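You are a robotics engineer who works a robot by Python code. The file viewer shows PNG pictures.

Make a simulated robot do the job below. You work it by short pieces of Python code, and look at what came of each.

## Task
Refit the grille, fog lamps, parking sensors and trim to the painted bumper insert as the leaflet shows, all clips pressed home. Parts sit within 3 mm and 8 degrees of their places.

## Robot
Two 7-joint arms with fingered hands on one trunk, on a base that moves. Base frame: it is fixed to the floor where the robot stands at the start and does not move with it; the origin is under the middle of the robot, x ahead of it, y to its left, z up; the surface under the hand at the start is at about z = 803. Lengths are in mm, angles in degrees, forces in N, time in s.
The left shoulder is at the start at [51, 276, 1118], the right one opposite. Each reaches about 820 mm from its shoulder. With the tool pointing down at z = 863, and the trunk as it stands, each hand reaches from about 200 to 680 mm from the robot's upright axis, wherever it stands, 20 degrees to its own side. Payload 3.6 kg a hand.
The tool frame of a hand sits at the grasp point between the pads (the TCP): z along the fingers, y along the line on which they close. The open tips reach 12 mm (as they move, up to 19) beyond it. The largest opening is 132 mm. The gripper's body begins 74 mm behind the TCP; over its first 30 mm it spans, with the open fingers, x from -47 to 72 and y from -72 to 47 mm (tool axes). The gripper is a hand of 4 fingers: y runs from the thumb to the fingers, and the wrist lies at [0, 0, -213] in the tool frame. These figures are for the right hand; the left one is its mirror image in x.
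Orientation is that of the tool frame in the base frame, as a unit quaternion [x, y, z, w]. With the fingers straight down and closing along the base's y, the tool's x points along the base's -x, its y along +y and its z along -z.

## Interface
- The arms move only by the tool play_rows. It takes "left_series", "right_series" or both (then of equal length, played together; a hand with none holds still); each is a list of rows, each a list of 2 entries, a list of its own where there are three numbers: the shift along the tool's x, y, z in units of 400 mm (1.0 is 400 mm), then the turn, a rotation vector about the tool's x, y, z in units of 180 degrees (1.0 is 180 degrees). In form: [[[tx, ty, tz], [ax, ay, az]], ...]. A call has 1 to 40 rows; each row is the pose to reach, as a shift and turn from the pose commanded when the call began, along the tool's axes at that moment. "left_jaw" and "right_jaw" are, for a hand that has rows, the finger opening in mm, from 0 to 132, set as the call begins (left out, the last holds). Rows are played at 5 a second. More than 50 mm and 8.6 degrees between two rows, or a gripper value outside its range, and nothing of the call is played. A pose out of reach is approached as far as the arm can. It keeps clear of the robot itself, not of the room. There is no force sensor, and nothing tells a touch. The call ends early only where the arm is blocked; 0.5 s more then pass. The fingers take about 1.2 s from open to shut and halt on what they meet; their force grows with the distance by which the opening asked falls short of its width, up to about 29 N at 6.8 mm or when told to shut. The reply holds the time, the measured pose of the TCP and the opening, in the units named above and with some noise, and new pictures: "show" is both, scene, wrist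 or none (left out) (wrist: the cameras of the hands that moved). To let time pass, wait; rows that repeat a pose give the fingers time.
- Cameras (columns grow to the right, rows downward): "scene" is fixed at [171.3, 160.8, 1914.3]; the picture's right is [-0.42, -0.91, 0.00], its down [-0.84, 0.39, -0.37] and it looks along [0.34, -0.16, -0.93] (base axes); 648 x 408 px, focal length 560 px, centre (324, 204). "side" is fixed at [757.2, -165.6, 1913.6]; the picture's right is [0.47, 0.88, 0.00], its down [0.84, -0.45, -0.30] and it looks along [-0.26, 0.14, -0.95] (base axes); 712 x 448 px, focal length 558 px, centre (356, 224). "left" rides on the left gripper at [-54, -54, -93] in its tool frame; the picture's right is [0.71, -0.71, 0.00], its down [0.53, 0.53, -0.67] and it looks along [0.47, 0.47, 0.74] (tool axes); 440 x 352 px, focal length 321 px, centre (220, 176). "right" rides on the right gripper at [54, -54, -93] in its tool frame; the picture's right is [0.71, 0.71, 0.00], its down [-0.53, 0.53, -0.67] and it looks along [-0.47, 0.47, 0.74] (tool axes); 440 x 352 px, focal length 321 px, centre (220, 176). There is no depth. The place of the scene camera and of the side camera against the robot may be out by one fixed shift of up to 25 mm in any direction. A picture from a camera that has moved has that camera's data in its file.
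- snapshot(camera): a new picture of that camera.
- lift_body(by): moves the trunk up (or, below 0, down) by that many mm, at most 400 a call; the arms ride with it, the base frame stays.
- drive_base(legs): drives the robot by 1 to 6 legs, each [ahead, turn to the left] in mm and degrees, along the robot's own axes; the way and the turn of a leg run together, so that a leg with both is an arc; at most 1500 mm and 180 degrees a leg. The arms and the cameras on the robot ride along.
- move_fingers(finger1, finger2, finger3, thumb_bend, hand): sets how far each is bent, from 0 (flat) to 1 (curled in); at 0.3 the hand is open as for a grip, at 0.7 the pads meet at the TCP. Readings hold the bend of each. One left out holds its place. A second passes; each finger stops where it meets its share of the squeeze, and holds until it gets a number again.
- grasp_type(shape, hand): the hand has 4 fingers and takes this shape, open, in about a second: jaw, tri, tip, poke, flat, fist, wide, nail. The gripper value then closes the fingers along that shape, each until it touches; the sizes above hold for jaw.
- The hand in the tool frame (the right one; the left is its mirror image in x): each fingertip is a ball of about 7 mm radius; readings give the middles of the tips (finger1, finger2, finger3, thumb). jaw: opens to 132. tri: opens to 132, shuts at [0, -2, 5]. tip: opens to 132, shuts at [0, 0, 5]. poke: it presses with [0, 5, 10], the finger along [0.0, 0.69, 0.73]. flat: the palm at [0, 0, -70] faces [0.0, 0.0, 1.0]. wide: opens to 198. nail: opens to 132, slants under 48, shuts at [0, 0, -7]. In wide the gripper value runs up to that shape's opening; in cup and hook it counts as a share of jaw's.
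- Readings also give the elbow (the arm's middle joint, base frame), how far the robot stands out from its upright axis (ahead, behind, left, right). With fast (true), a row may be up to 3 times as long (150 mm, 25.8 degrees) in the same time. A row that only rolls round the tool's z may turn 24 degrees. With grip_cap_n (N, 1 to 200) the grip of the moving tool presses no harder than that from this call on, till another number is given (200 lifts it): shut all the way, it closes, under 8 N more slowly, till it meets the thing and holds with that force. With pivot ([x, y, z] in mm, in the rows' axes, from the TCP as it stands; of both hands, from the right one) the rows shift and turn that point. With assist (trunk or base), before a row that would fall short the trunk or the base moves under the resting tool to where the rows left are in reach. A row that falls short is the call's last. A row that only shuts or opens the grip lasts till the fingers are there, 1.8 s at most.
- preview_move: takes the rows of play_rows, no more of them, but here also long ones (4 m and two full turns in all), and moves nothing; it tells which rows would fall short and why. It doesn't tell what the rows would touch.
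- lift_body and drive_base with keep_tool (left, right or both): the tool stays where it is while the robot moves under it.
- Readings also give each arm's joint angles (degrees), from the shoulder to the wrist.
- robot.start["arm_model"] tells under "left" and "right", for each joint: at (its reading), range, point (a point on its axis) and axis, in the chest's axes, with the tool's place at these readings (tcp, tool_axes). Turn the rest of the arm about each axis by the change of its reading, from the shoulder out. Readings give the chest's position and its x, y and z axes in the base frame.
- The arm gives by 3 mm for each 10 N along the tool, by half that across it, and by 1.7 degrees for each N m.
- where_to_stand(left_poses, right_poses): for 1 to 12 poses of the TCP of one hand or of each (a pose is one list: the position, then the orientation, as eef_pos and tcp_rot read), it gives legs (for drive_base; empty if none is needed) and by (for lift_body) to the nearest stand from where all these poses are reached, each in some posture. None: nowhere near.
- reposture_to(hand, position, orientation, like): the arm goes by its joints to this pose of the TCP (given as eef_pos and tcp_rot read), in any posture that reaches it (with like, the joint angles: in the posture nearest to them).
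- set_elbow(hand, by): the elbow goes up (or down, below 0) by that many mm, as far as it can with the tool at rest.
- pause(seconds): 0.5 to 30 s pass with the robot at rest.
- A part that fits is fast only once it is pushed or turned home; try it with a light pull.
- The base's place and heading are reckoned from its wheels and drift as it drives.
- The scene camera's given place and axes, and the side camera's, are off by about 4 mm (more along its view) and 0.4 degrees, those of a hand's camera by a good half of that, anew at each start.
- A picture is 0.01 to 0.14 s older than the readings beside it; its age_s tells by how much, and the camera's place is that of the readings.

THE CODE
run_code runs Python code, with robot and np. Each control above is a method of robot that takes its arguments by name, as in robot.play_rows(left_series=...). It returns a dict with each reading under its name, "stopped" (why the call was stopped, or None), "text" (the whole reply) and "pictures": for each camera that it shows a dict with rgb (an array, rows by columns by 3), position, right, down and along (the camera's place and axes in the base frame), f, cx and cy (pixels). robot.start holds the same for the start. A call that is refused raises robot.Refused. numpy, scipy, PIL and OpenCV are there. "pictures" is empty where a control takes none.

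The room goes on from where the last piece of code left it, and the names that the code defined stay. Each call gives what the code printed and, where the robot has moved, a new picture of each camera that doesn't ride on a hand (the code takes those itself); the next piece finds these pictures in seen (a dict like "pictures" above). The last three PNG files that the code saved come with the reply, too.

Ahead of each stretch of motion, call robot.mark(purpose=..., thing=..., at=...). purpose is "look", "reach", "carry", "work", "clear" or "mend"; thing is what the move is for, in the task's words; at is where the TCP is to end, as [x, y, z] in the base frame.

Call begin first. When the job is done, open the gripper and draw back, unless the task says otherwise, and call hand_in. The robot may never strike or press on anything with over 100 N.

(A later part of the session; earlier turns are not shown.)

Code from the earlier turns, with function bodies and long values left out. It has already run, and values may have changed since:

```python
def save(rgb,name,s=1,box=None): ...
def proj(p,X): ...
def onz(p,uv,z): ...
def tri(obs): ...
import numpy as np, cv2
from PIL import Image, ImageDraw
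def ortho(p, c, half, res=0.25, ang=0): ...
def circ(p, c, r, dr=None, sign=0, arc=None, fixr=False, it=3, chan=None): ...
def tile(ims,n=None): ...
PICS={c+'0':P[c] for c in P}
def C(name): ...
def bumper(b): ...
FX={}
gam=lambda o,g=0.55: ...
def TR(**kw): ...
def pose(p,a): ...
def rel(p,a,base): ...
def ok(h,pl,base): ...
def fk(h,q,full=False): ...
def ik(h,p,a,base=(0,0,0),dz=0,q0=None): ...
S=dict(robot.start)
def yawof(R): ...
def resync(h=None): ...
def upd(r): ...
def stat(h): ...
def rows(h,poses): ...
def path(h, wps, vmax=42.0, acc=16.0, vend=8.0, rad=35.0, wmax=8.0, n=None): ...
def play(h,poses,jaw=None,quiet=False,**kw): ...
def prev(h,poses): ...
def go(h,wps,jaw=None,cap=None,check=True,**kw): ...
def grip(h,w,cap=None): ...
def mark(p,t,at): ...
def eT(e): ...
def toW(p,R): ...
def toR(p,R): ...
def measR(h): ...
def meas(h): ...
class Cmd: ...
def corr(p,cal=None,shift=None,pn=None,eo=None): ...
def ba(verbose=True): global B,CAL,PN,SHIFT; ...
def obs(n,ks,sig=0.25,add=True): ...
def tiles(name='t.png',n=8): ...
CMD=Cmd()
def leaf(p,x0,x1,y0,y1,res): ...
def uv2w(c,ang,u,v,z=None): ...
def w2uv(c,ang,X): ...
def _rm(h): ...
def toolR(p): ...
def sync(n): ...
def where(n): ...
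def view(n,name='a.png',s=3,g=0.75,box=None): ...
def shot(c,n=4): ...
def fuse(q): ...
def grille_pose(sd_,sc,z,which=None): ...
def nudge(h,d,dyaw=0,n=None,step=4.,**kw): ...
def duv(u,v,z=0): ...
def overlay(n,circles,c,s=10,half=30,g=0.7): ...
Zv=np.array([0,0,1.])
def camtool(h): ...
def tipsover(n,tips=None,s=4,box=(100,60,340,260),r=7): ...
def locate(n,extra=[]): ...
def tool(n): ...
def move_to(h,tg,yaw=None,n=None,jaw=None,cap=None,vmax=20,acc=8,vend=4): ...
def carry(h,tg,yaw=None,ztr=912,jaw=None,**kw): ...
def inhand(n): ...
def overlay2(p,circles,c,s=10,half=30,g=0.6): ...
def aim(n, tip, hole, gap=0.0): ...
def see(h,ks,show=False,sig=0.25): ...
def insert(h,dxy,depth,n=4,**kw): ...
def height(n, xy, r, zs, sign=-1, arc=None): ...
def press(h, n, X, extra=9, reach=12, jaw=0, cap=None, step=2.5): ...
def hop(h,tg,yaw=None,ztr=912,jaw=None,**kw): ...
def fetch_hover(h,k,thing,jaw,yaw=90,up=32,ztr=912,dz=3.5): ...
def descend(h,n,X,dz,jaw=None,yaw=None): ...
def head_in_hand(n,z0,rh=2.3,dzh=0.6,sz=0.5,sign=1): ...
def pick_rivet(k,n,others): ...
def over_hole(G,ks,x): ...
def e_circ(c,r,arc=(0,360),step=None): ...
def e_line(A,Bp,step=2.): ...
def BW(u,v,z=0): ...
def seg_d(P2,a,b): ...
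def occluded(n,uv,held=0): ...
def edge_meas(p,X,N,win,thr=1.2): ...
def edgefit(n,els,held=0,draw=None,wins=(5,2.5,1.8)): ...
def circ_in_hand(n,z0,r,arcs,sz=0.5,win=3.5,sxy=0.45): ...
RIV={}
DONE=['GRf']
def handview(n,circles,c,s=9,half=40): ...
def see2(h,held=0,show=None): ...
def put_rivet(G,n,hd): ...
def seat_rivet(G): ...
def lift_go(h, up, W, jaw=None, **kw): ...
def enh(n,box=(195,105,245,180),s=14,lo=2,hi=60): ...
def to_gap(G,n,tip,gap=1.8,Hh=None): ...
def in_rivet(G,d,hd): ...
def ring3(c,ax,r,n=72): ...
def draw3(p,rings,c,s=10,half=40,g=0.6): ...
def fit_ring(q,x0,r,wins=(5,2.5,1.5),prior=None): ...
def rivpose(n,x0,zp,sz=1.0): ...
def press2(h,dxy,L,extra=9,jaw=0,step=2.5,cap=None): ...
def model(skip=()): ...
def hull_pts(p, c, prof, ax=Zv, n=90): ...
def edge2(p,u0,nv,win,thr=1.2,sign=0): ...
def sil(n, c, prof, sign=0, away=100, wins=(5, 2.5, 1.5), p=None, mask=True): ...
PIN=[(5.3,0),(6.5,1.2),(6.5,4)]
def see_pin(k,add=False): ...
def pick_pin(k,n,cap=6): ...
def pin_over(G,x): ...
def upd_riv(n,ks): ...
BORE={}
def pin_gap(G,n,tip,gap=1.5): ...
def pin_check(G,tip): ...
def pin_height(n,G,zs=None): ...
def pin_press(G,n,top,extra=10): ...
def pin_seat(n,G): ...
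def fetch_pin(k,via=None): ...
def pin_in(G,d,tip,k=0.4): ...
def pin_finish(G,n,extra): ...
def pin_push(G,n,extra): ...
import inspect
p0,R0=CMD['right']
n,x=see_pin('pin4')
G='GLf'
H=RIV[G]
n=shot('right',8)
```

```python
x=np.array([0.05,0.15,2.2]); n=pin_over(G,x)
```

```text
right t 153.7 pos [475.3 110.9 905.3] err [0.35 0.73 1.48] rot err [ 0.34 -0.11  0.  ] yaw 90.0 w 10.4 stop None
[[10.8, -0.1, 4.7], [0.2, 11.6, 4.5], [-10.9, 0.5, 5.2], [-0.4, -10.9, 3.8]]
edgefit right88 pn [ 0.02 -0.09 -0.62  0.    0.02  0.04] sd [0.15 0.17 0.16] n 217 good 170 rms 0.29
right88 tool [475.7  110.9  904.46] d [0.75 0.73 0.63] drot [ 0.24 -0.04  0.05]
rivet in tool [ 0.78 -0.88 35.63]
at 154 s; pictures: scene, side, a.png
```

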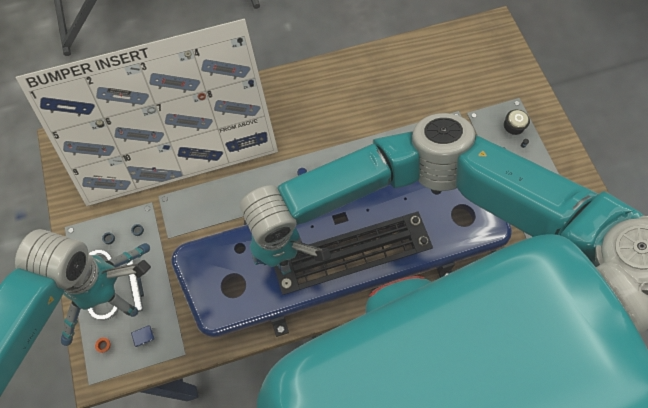

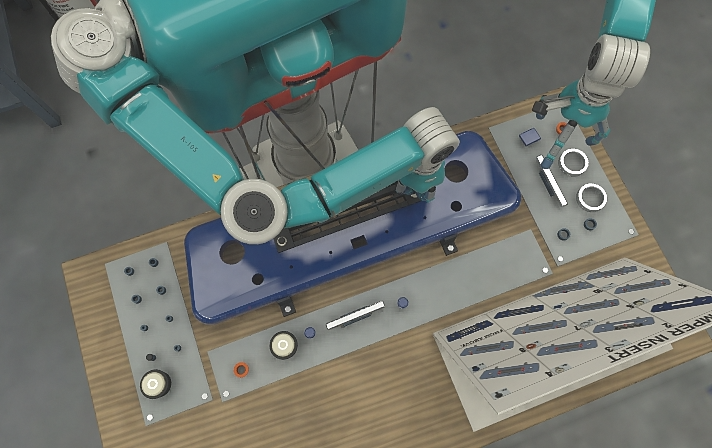

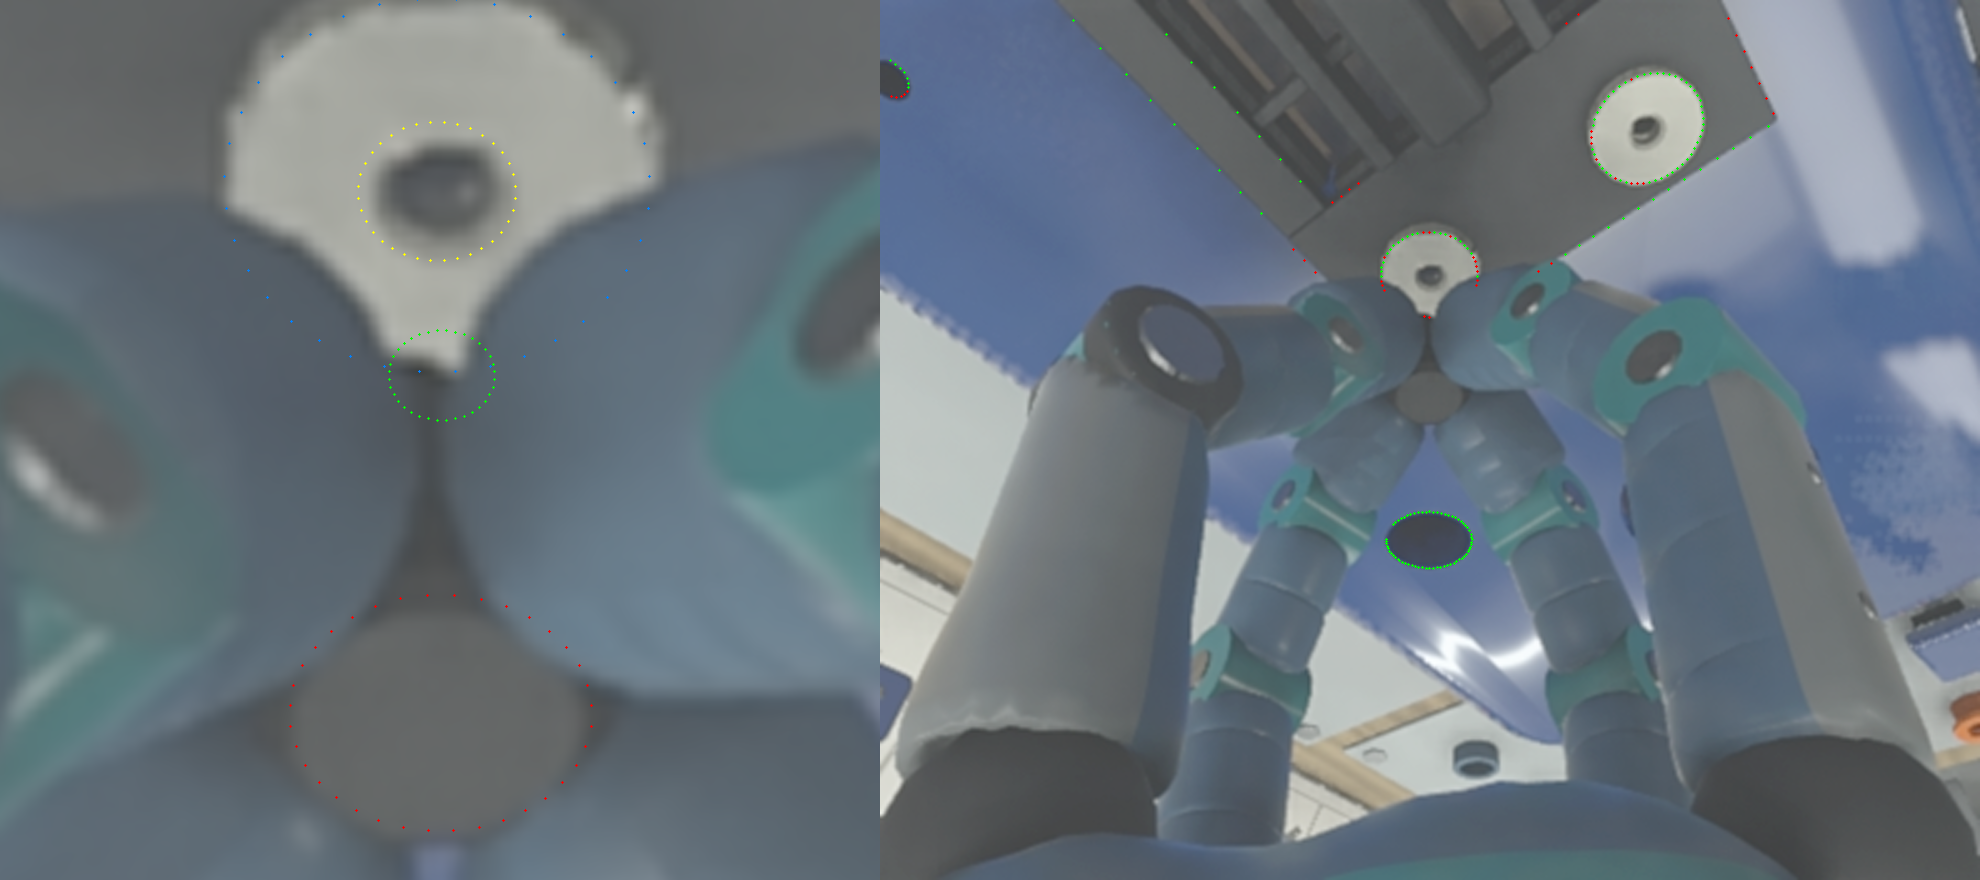

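```python
names=[k for k in PICS if k.startswith('right') and int(k[5:])>=66]
for k in names: print(k,np.round(tool(k)[0],1),np.round(np.array(PICS[k]['tips'])[0],1))
```

```text
right66 [ 438.9 -164.7  894.8] [11.4 -0.5  5. ]
right67 [ 438.4 -162.9  889. ] [11.4 -0.5  5. ]
right68 [ 438.7 -163.7  885.9] [11.4 -0.5  5. ]
right69 [ 438.6 -164.   883.3] [18.1  0.1  4.7]
right70 [ 438.4 -162.7  885.7] [ 7.3 -0.5  6.3]
right71 [ 439.  -163.6  898.4] [21.3  0.1  5. ]
right72 [ 450.  -473.6  851.4] [21.3  0.1  5. ]
right73 [ 449.8 -475.2  826.4] [17.   0.1  4.9]
right74 [ 449.8 -474.9  826.6] [9.7 0.  4.5]
right75 [ 395.9 -158.4  900.9] [9.7 0.  4.5]
right76 [ 394.6 -157.8  894.1] [9.7 0.  4.5]
right77 [ 393.8 -158.4  886.6] [9.7 0.  4.5]
right78 [ 395.3 -157.8  897. ] [18.9 -0.1  5.5]
right79 [ 395.7 -157.3  900.6] [18.9 -0.1  5.5]
right80 [ 396.9 -157.5  885.9] [5.4 0.1 4.1]
right81 [ 395.9 -158.   899.4] [22.2  0.3  5.2]
right82 [ 515.6 -434.3  850.9] [22.2  0.3  5.2]
right83 [ 518.7 -432.3  831.9] [ 9.7 -0.2  0.2]
right84 [ 517.8 -432.   831.7] [ 9.7 -0.2  0.2]
right85 [ 517.6 -432.1  839.7] [22.8  0.4  6. ]
right86 [ 516.4 -432.3  826.9] [22.8  0.4  6. ]
right87 [ 516.2 -431.5  826.8] [10.8 -0.1  4.7]
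right88 [475.7 110.9 904.5] [10.8 -0.1  4.7]
at 154 s; pictures: none, as the robot has not moved
```

```python
tip0=np.array([0,0,23.7])
Image.fromarray(np.hstack([handview(k,[(tip0,1.4),(tip0-[0,0,1.5],2.1)],[0,0,22],18,16) for k in ['right66','right75','right88']])).save('a.png')
```

```text
at 154 s; pictures: a.png
```

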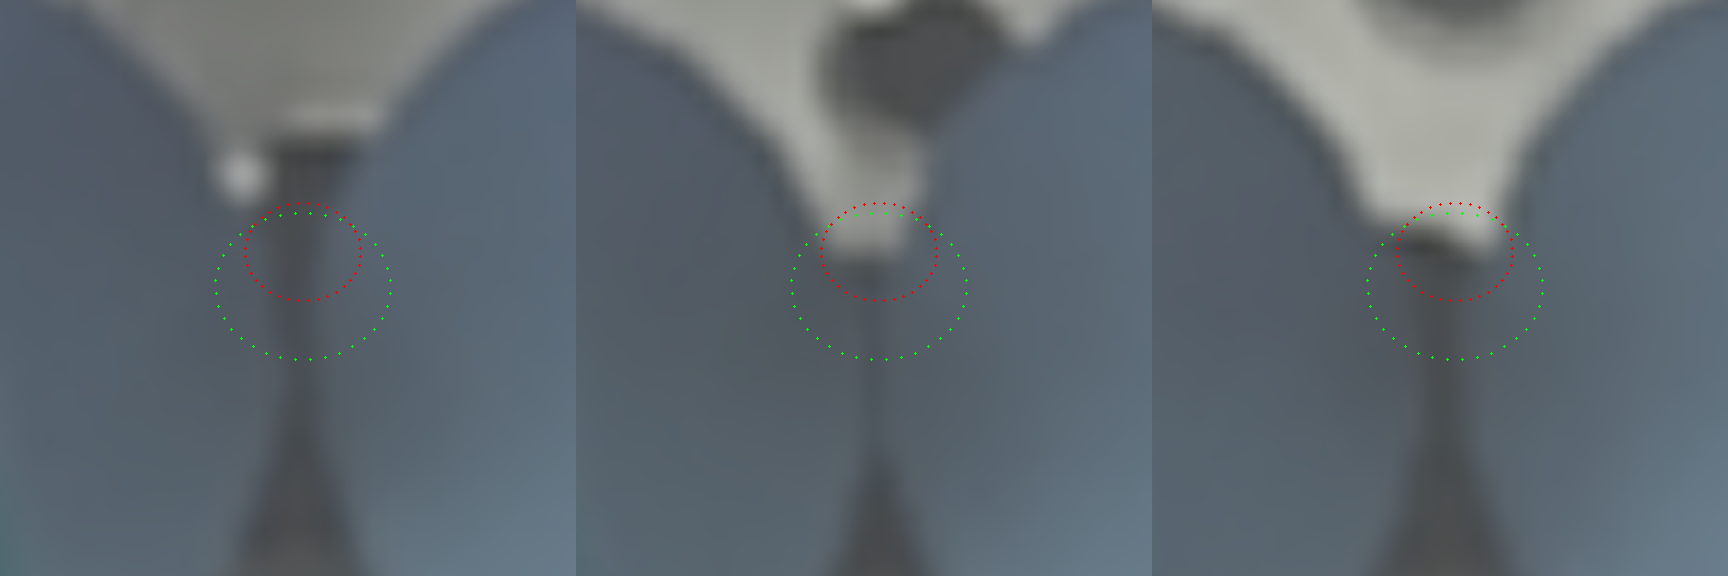

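```python
t,R=tool(n); 
c1,r1,e1=circ(C(n),RIV[G]-[0,0,0.7],2.3,1.2,1); print(c1-RIV[G],r1)
BORE[G]=RIV[G].copy()
tip=np.array([-1.1,-0.5,23.6])
n,d=pin_gap(G,n,tip)
```

```text
[-0.03  0.44 -0.7 ] 2.2893523014217694
aim [ -1.87  -0.33 -10.53]
right t 154.8 pos [473.8 108.6 894.8] err [ 0.72 -1.25  1.51] rot err [ 0.34 -0.    0.  ] yaw 90.0 w 10.4 stop None
edgefit right89 pn [-0.03  0.77 -0.59  0.04 -0.01  0.06] sd [0.14 0.17 0.16] n 192 good 161 rms 0.28
right89 tool [474.09 110.54 893.88] d [1.01 0.69 0.59] drot [0.33 0.02 0.08]
aim [-0.23 -0.01 -1.45]
at 155 s; pictures: scene, side, a.png
```

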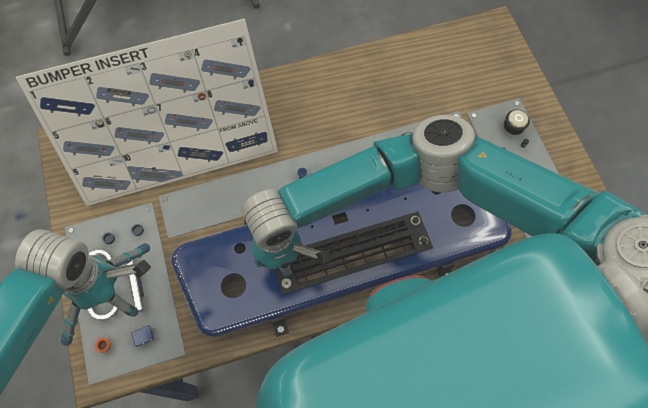

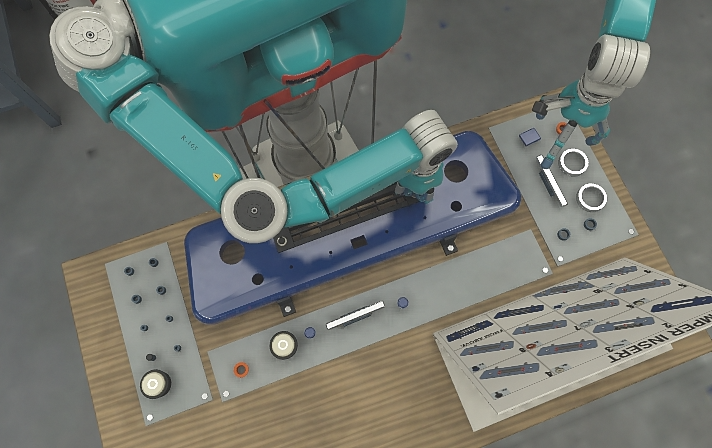

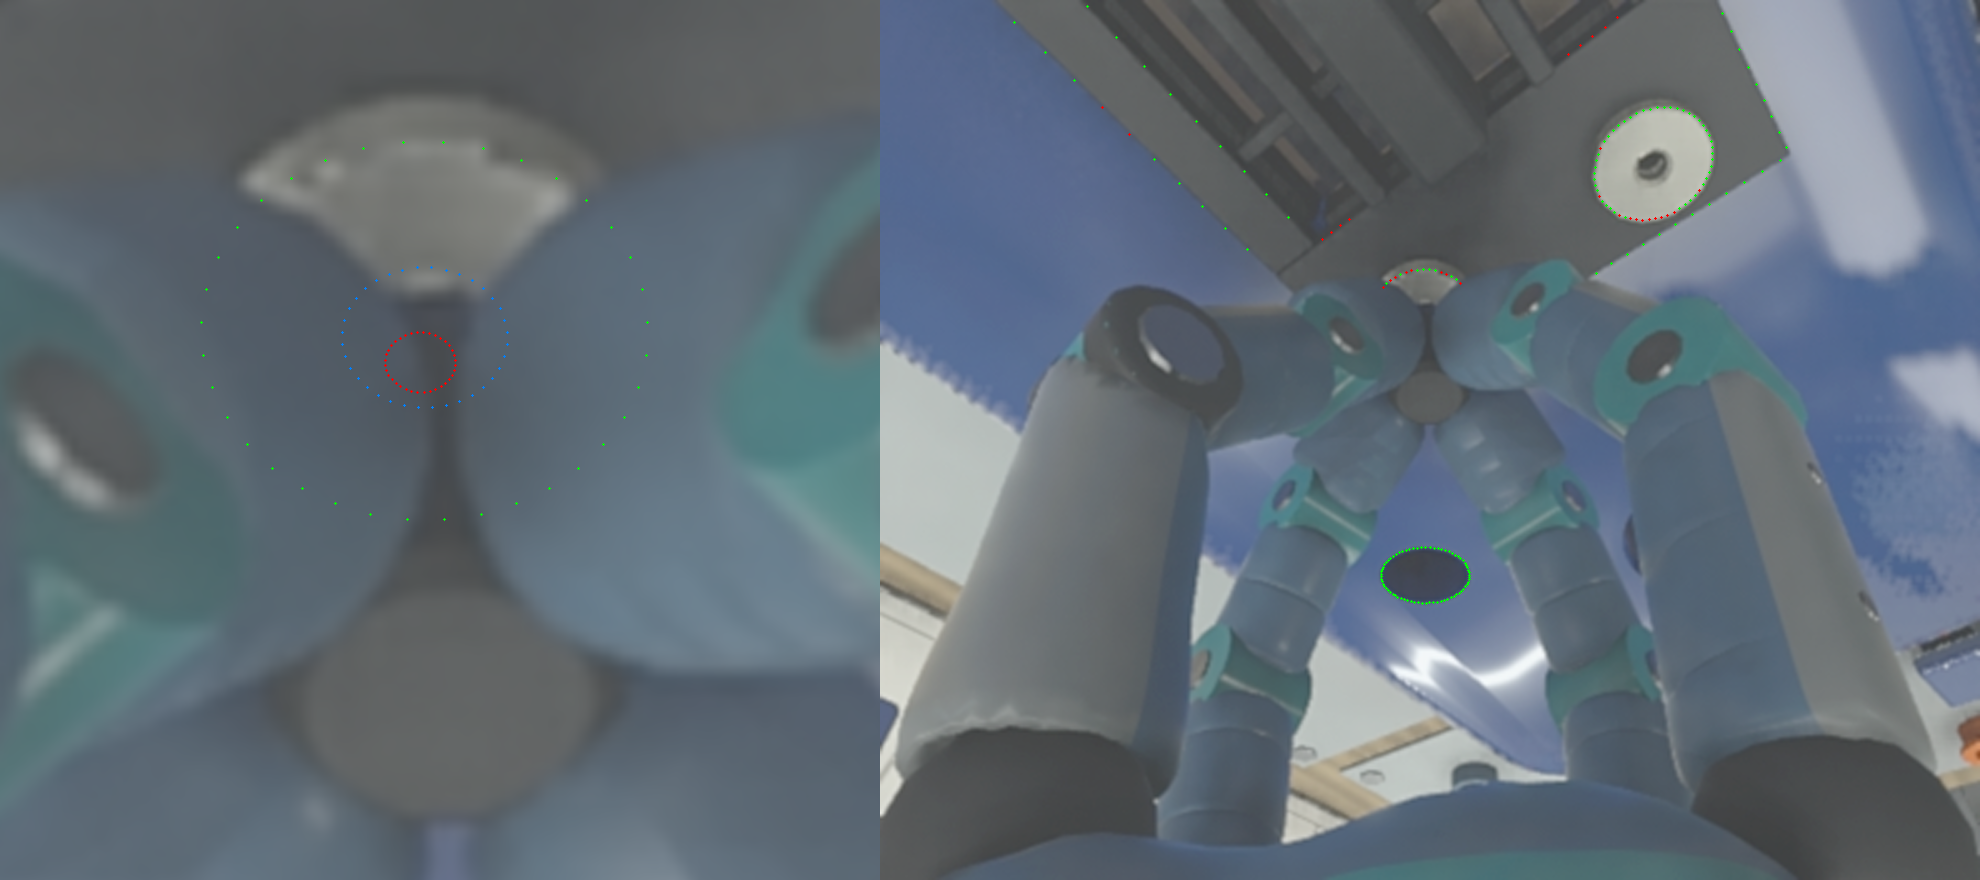

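```python
d=d+np.array([0.2,0.2,0])
n=pin_in(G,d,tip)
```

```text
right t 156.3 pos [473.3 112.1 887.1] err [0.23 2.18 2.56] rot err [ 0.34 -0.11  0.  ] yaw 90.0 w 11.1 stop None
edgefit right90 pn [-0.09 -0.56 -0.88 -0.01 -0.01 -0.01] sd [0.14 0.16 0.14] n 184 good 149 rms 0.27
right90 tool [474.02 111.55 885.91] d [0.95 1.62 1.37] drot [ 0.33 -0.07  0.01]
aim [-0.2  -1.01  6.52]
[[10.0, 0.5, 5.4], [0.2, 11.6, 4.5], [-10.9, 0.5, 5.2], [-0.4, -10.9, 3.8]]
at 156 s; pictures: scene, side, a.png
```

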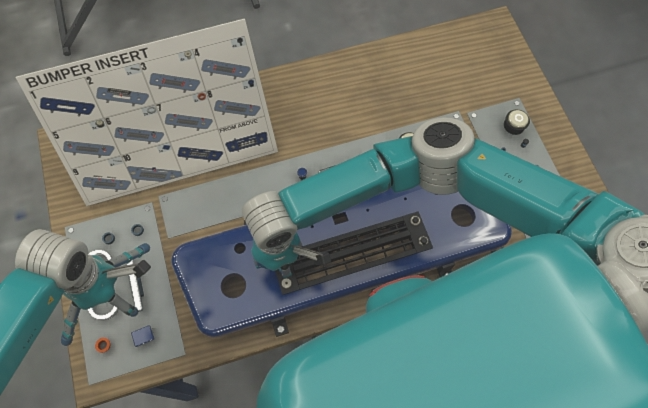

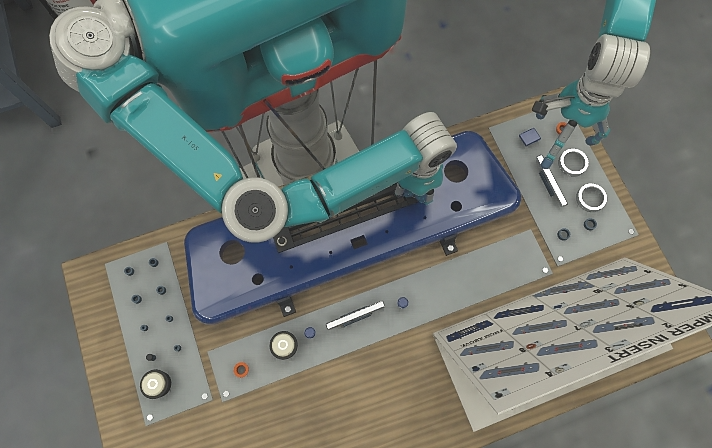

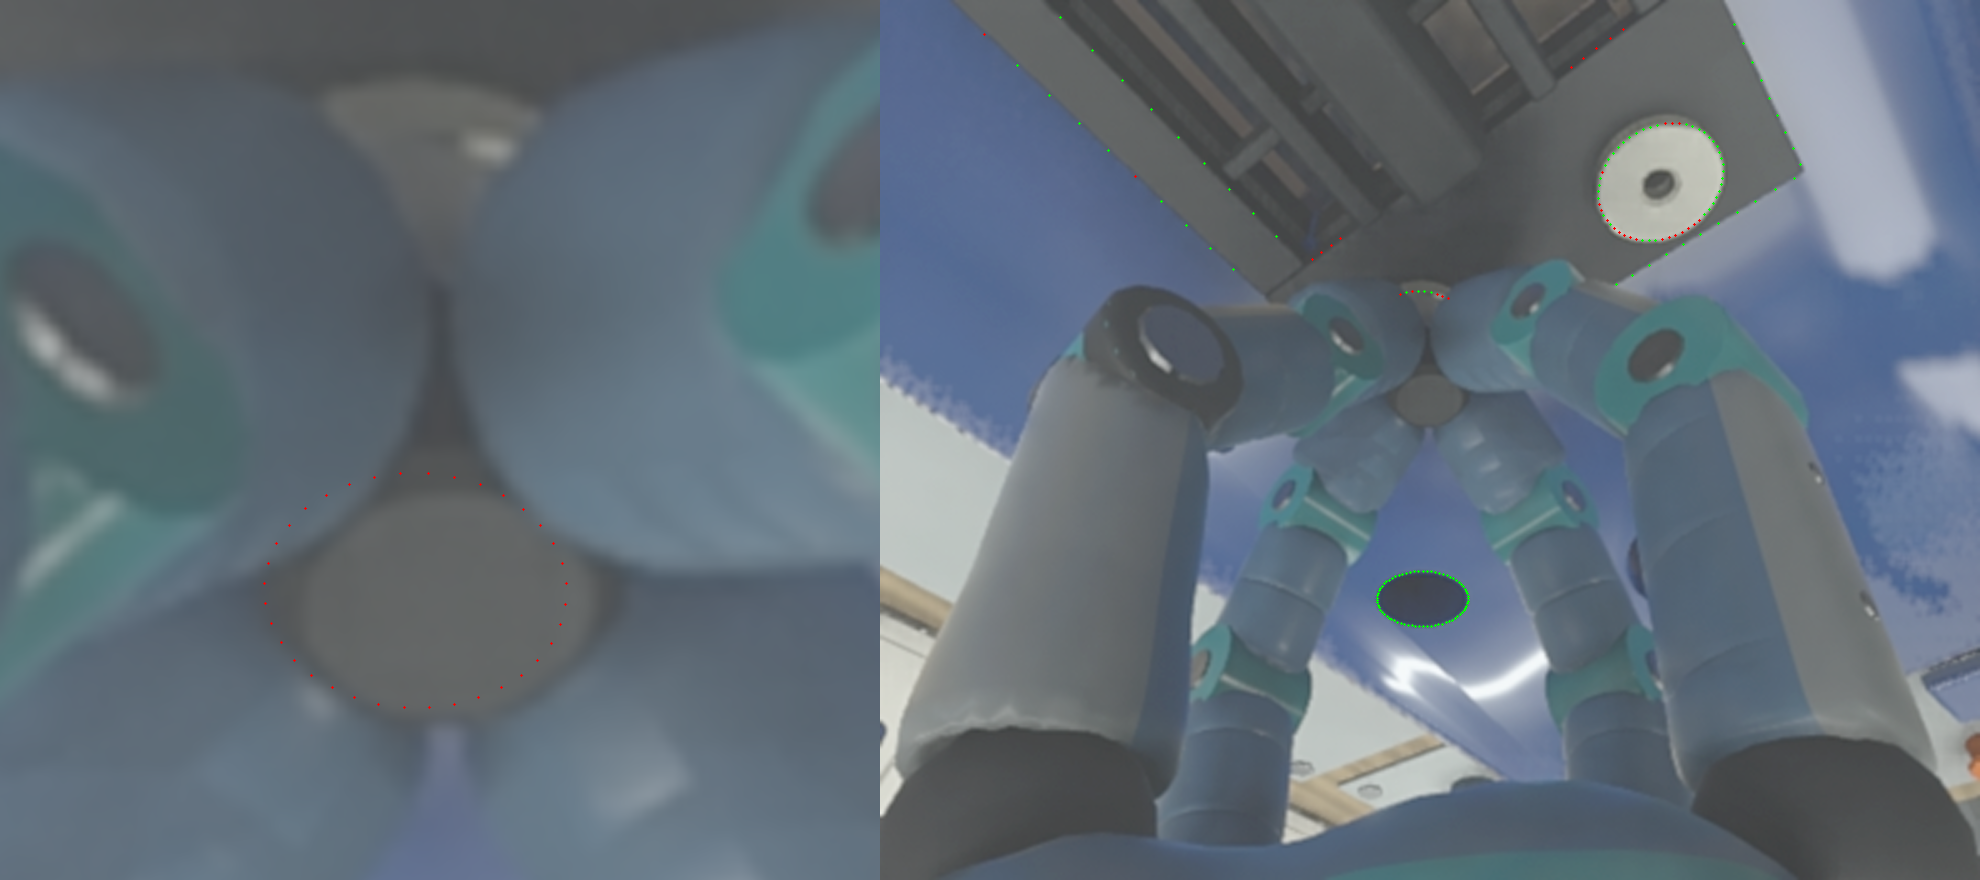

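```python
def pin_finish(G,n,extra=None):
    mark('work','rivet pin',BORE[G]+[0,0,16])
    t,R=tool(n); p0,R0=CMD['right']; d=np.r_[BORE[G][:2]-t[:2],0]; up=BORE[G][2]+33.5-t[2]
    play('right',[(p0+d*k+[0,0,up*k],R0) for k in(0,0,0.1,0.55,1)],jaw=24)
    n=shot('right',6); im=edgefit(n,model(DONE),0); t,R=where(n); c=BORE[G]+[0,0,14.6]
    Image.fromarray(overlay2(C(n),[(c-d_*Zv,r_) for r_,d_ in PIN]+[(BORE[G],8.9)],c-6*Zv,12,35)).save('b.png')
    return n
n=pin_finish(G,n); print(tool(n)[0]-BORE[G])
```

```text
right t 158.7 pos [475.3 109.1 903. ] err [1.3  0.55 2.05] rot err [ 0.34 -0.11  0.11] yaw 90.1 w 23.6 stop None
edgefit right91 pn [-0.33 -0.07 -0.18  0.02  0.01 -0.01] sd [0.15 0.17 0.15] n 225 good 160 rms 0.26
right91 tool [475.34 109.24 902.16] d [1.34 0.69 1.21] drot [ 0.31 -0.1   0.1 ]
[ 0.39 -0.93 33.34]
at 159 s; pictures: scene, side, b.png
```

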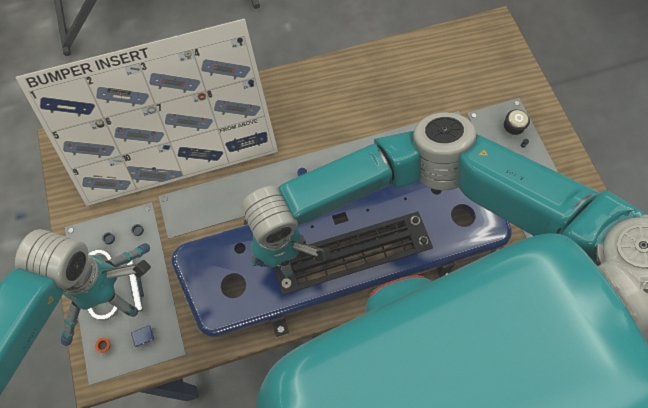

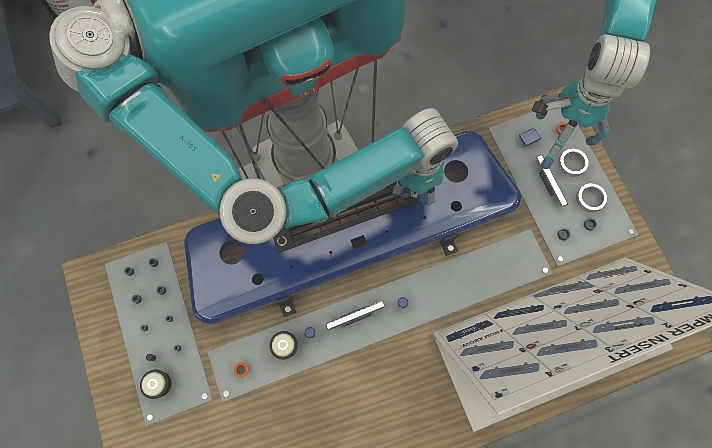

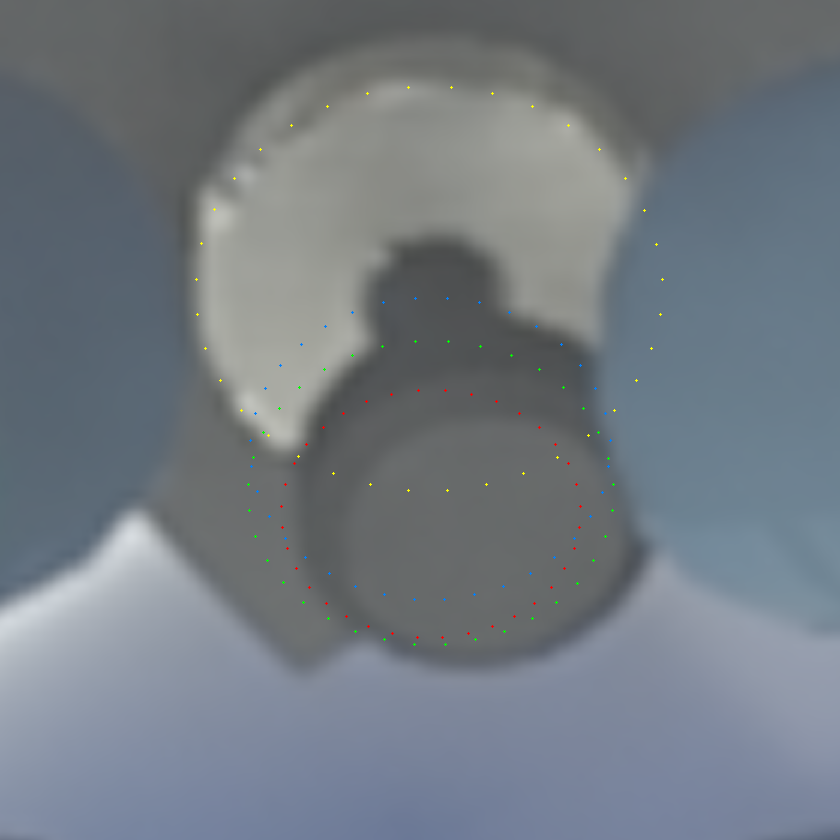

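```python
b0=BORE[G].copy(); BORE[G]=b0+[-0.3,0.6,0]
n=pin_push(G,n,10); BORE[G]=b0
```

```text
right t 162.0 pos [474.6 110.6 886.7] err [ 1.02  1.13 11.79] rot err [ 0.34 -0.23  0.  ] yaw 90.0 w 0.0 stop None
[[5.8, 0.2, 5.0], [-0.6, 6.0, 4.8], [-6.8, 0.3, 6.3], [0.1, -4.5, 6.4]]
edgefit right92 pn [ 0.15  0.1  -0.07  0.04 -0.04  0.01] sd [0.13 0.16 0.14] n 191 good 151 rms 0.25
right92 tool [475.16 110.5  886.06] d [ 1.58  1.02 11.15] drot [ 0.39 -0.23  0.  ]
TCP over rivet [ 0.51 -0.28 17.24]
at 162 s; pictures: scene, side
```

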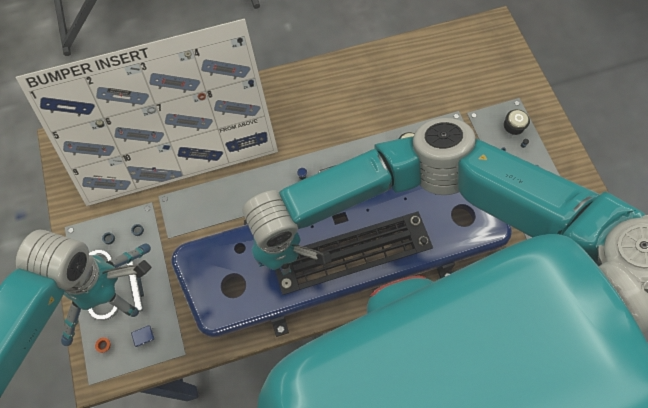

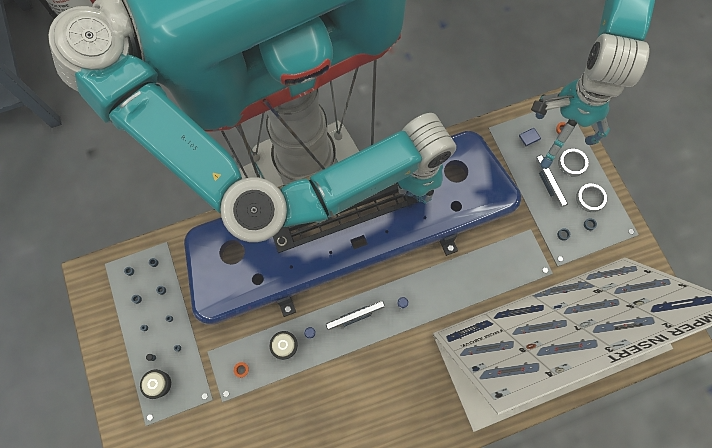

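```python
def rise(h,dz,jaw,**kw):
    p0,R0=CMD[h]
    return play(h,[(p0+[0,0,dz*k],R0) for k in(0.3,0.65,1)],jaw=jaw,**kw)
mark('clear','rivet pin',BORE[G]+[0,0,31])
rise('right',25,30)
n=shot('right',8); im=edgefit(n,model(DONE),0); where(n)
r0=RIV[G].copy(); Image.fromarray(pin_seat(n,G)).save('a.png'); RIV[G]=r0; BORE[G]=r0.copy()
```

```text
right t 163.1 pos [475.1 109.9 902. ] err [1.52 0.43 2.09] rot err [ 0.34 -0.11  0.  ] yaw 90.0 w 30.7 stop None
edgefit right93 pn [-0.33  0.53 -0.99  0.03  0.03  0.02] sd [0.15 0.16 0.15] n 251 good 191 rms 0.29
right93 tool [475.27 110.41 900.13] d [1.69 0.93 0.22] drot [ 0.33 -0.02  0.05]
GLf bore [-0.16 -0.19] 2.85 rim [-0.27  0.12] 67
gap under pin head 1.3
at 163 s; pictures: scene, side, a.png
```

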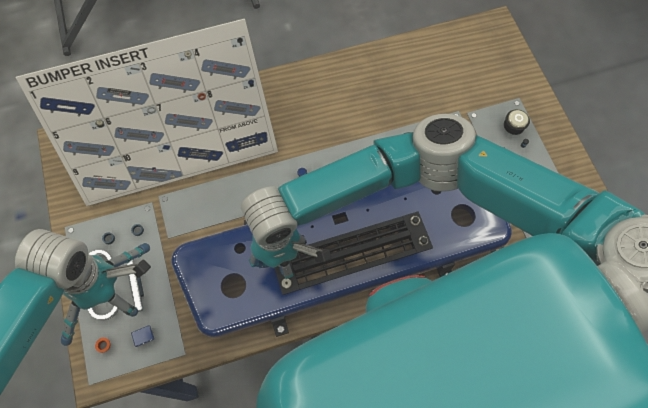

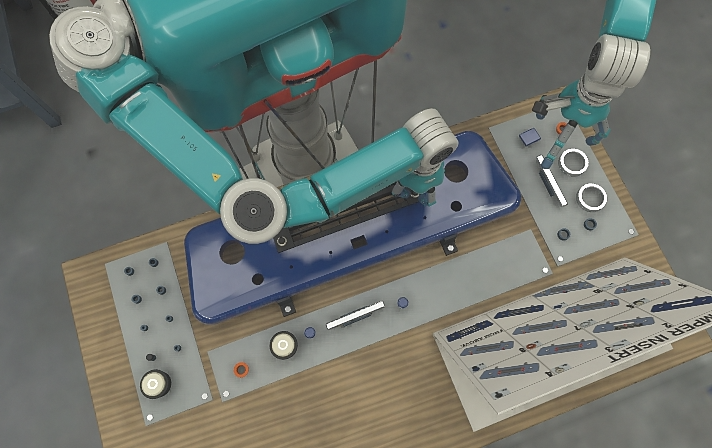

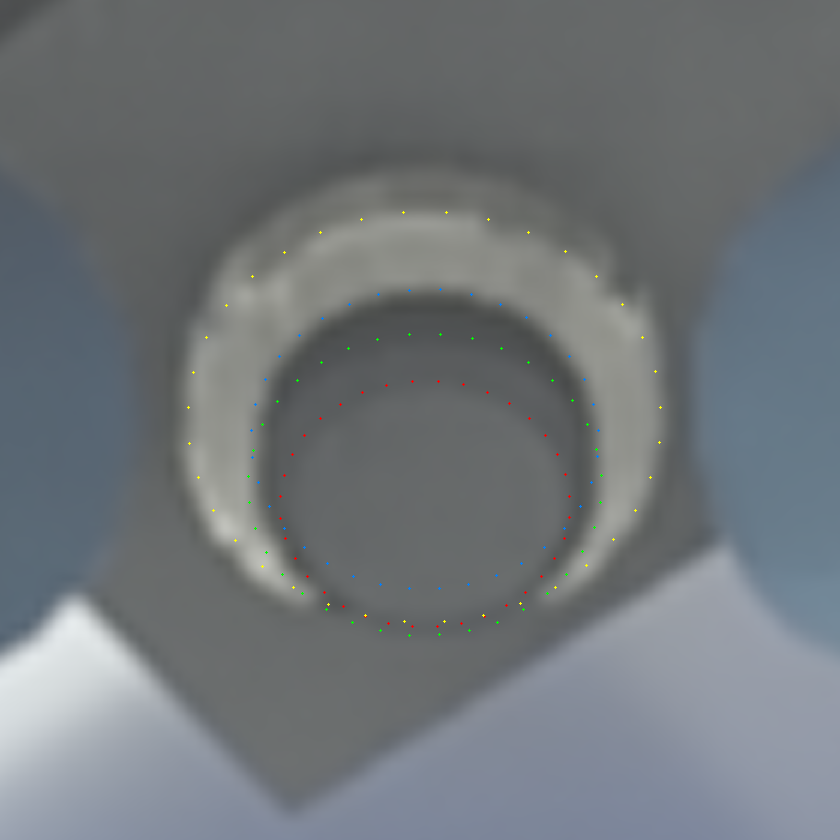

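```python
ns=shot('side',8); nc=shot('scene',8); print(ns,nc)
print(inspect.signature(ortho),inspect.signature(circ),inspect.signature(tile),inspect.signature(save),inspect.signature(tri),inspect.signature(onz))
L2=np.array([560,-485,838.])
ims=[overlay2(C(k),[(L2,20.7),(L2-[0,0,4],25.5),(FX['pin3'],6.5)],L2+[-10,0,-10],12,30) for k in(ns,nc)]
Image.fromarray(np.hstack(ims)).save('a.png')
def full(n,circles,s=2,g=0.6):
    p=C(n); im=np.ascontiguousarray(gam(cv2.resize(np.clip(p['rgb'],0,255).astype(np.uint8),None,fx=s,fy=s,interpolation=cv2.INTER_CUBIC),g))
    cols=[(255,0,0),(0,255,0),(0,128,255),(255,255,0),(255,0,255),(0,255,255)]
    for i,(cc,r) in enumerate(circles):
        t=np.radians(np.arange(0,360,6)); q=proj(p,np.array(cc)+r*np.stack([np.cos(t),np.sin(t),0*t],1))*s
        for a in q:
            if np.all(np.abs(a)<5000): cv2.circle(im,(int(a[0]),int(a[1])),1,cols[i%6],-1)
    return im
Image.fromarray(np.hstack([full(k,[(L2,20.7),(L2-[0,0,4],25.5),(FX['pin3'],6.5)]) for k in('right82','right72')])).save('b.png')
```

```text
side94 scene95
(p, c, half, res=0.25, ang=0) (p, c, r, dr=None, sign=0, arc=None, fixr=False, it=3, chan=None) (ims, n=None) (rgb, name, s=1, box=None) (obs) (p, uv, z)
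at 163 s; pictures: a.png, b.png
```

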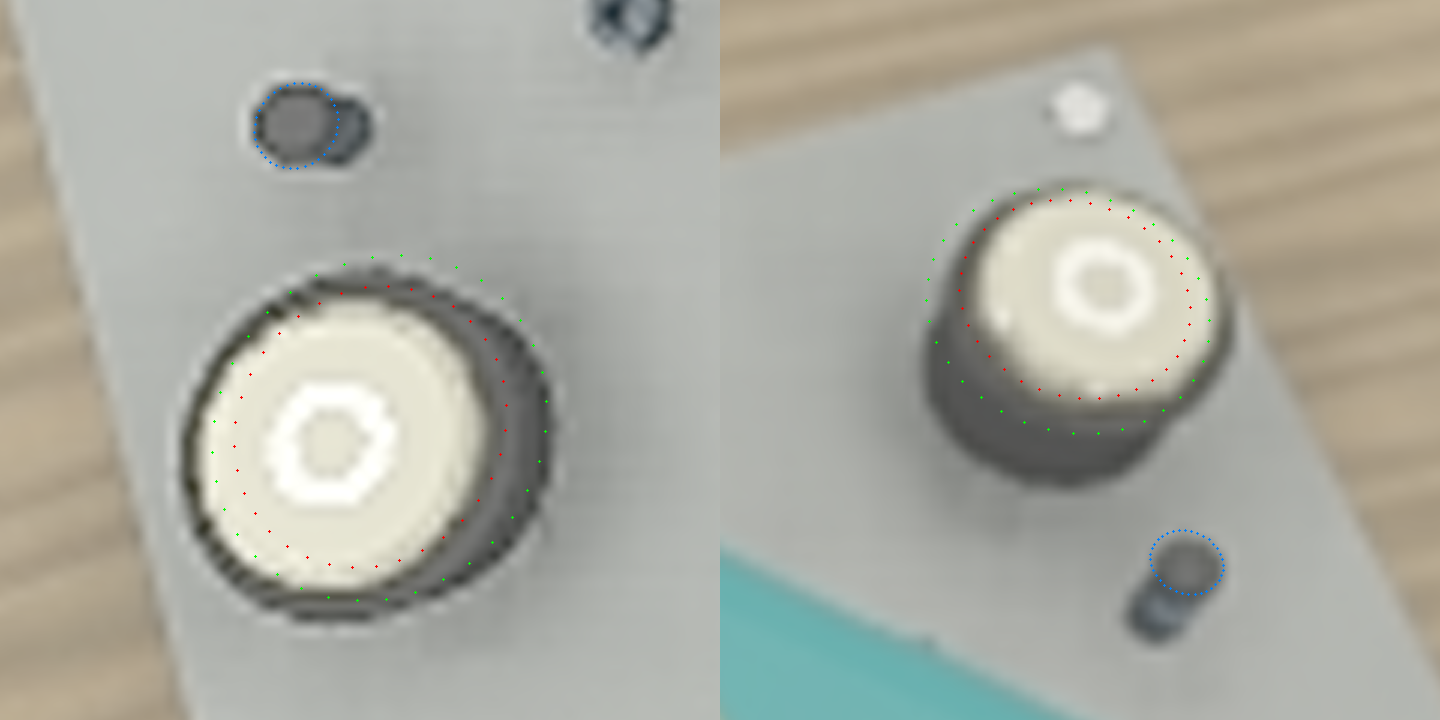

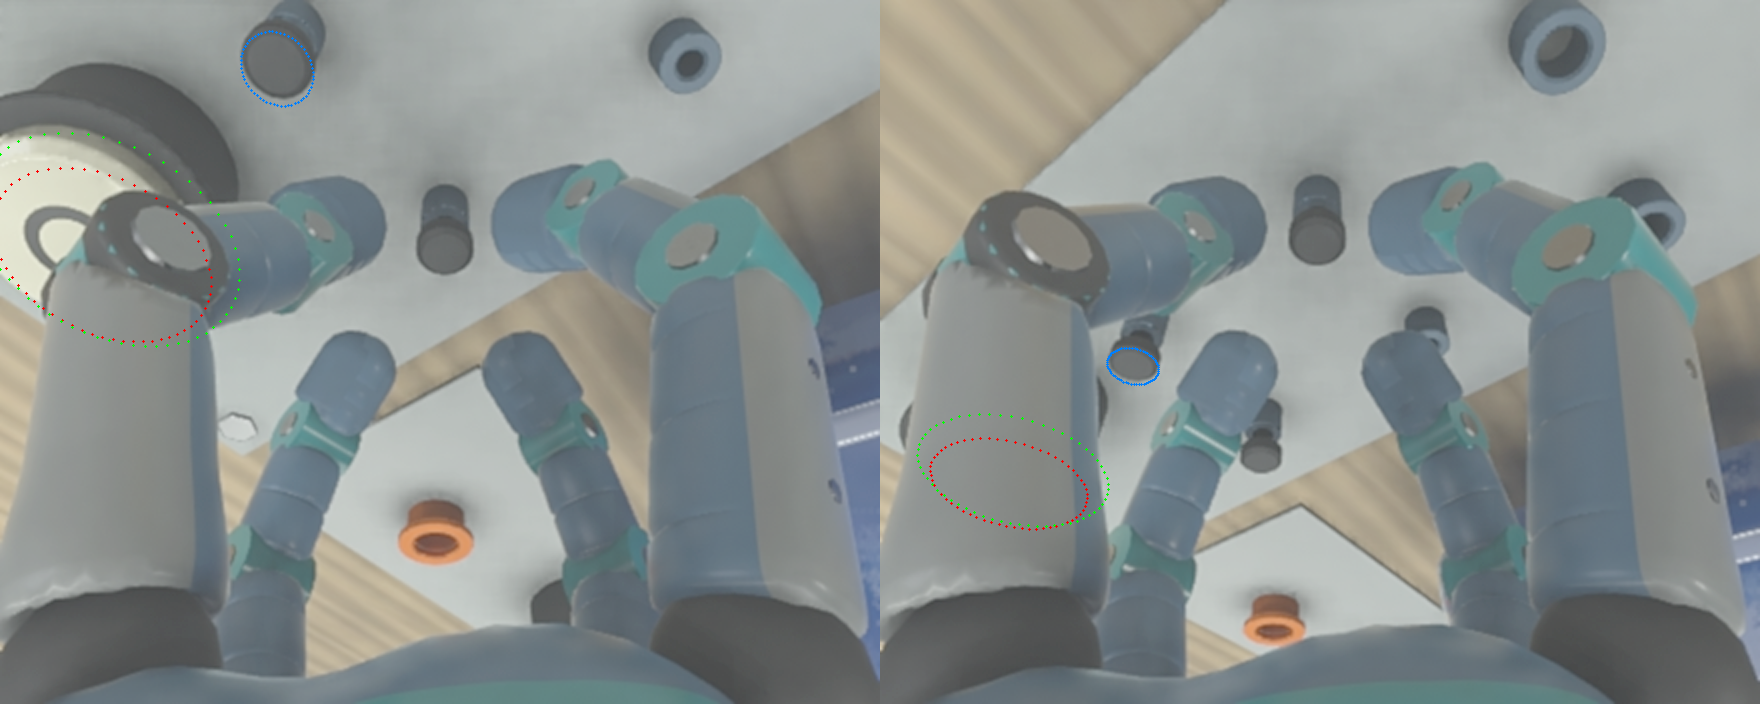

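```python
def ringpx(n,c,r,sign=0):
    c1,r1,e=circ(C(n),np.array(c,float),r,2.5,sign); return proj(C(n),c1),r1
u_s=proj(C(ns),L2+[-10,0,-10]); x0,y0=int(u_s[0]-30),int(u_s[1]-30); us=np.array([x0+330/12,y0+445/12])
u_c=proj(C(nc),L2+[-10,0,-10]); x0,y0=int(u_c[0]-30),int(u_c[1]-30); uc=np.array([x0+(1104-720)/12,y0+286/12])
print(us,uc)
X=TR(**{ns:us,nc:uc}); print(X)
```

```text
[152.5  384.08] [519.   117.83]
(array([ 559.82, -491.17,  838.49]), [[0.1, 0.0], [0.1, -0.0]])
at 163 s; pictures: none, as the robot has not moved
```

```python
FX['lamp2']=np.array([559.8,-491.2,838.2])
def prof(c,P): return [(np.array([c[0],c[1],z]),r) for r,z in P]
LP=[(20.7,838),(22,835),(25.5,833),(25.5,830),(23.5,803),(7,838)]
a=full('right82',prof(FX['lamp2'],LP),s=5)[0:1000,0:800]
b=full('right85',prof(FX['lamp2'],LP),s=5)[0:1000,0:800]
Image.fromarray(np.hstack([a,b])).save('a.png')
Image.fromarray(np.hstack([overlay2(C(k),prof(FX['lamp1'],LP),FX['lamp1']-[0,0,15],8,50) for k in('right0','right2')])).save('b.png')
```

```text
at 163 s; pictures: a.png, b.png
```

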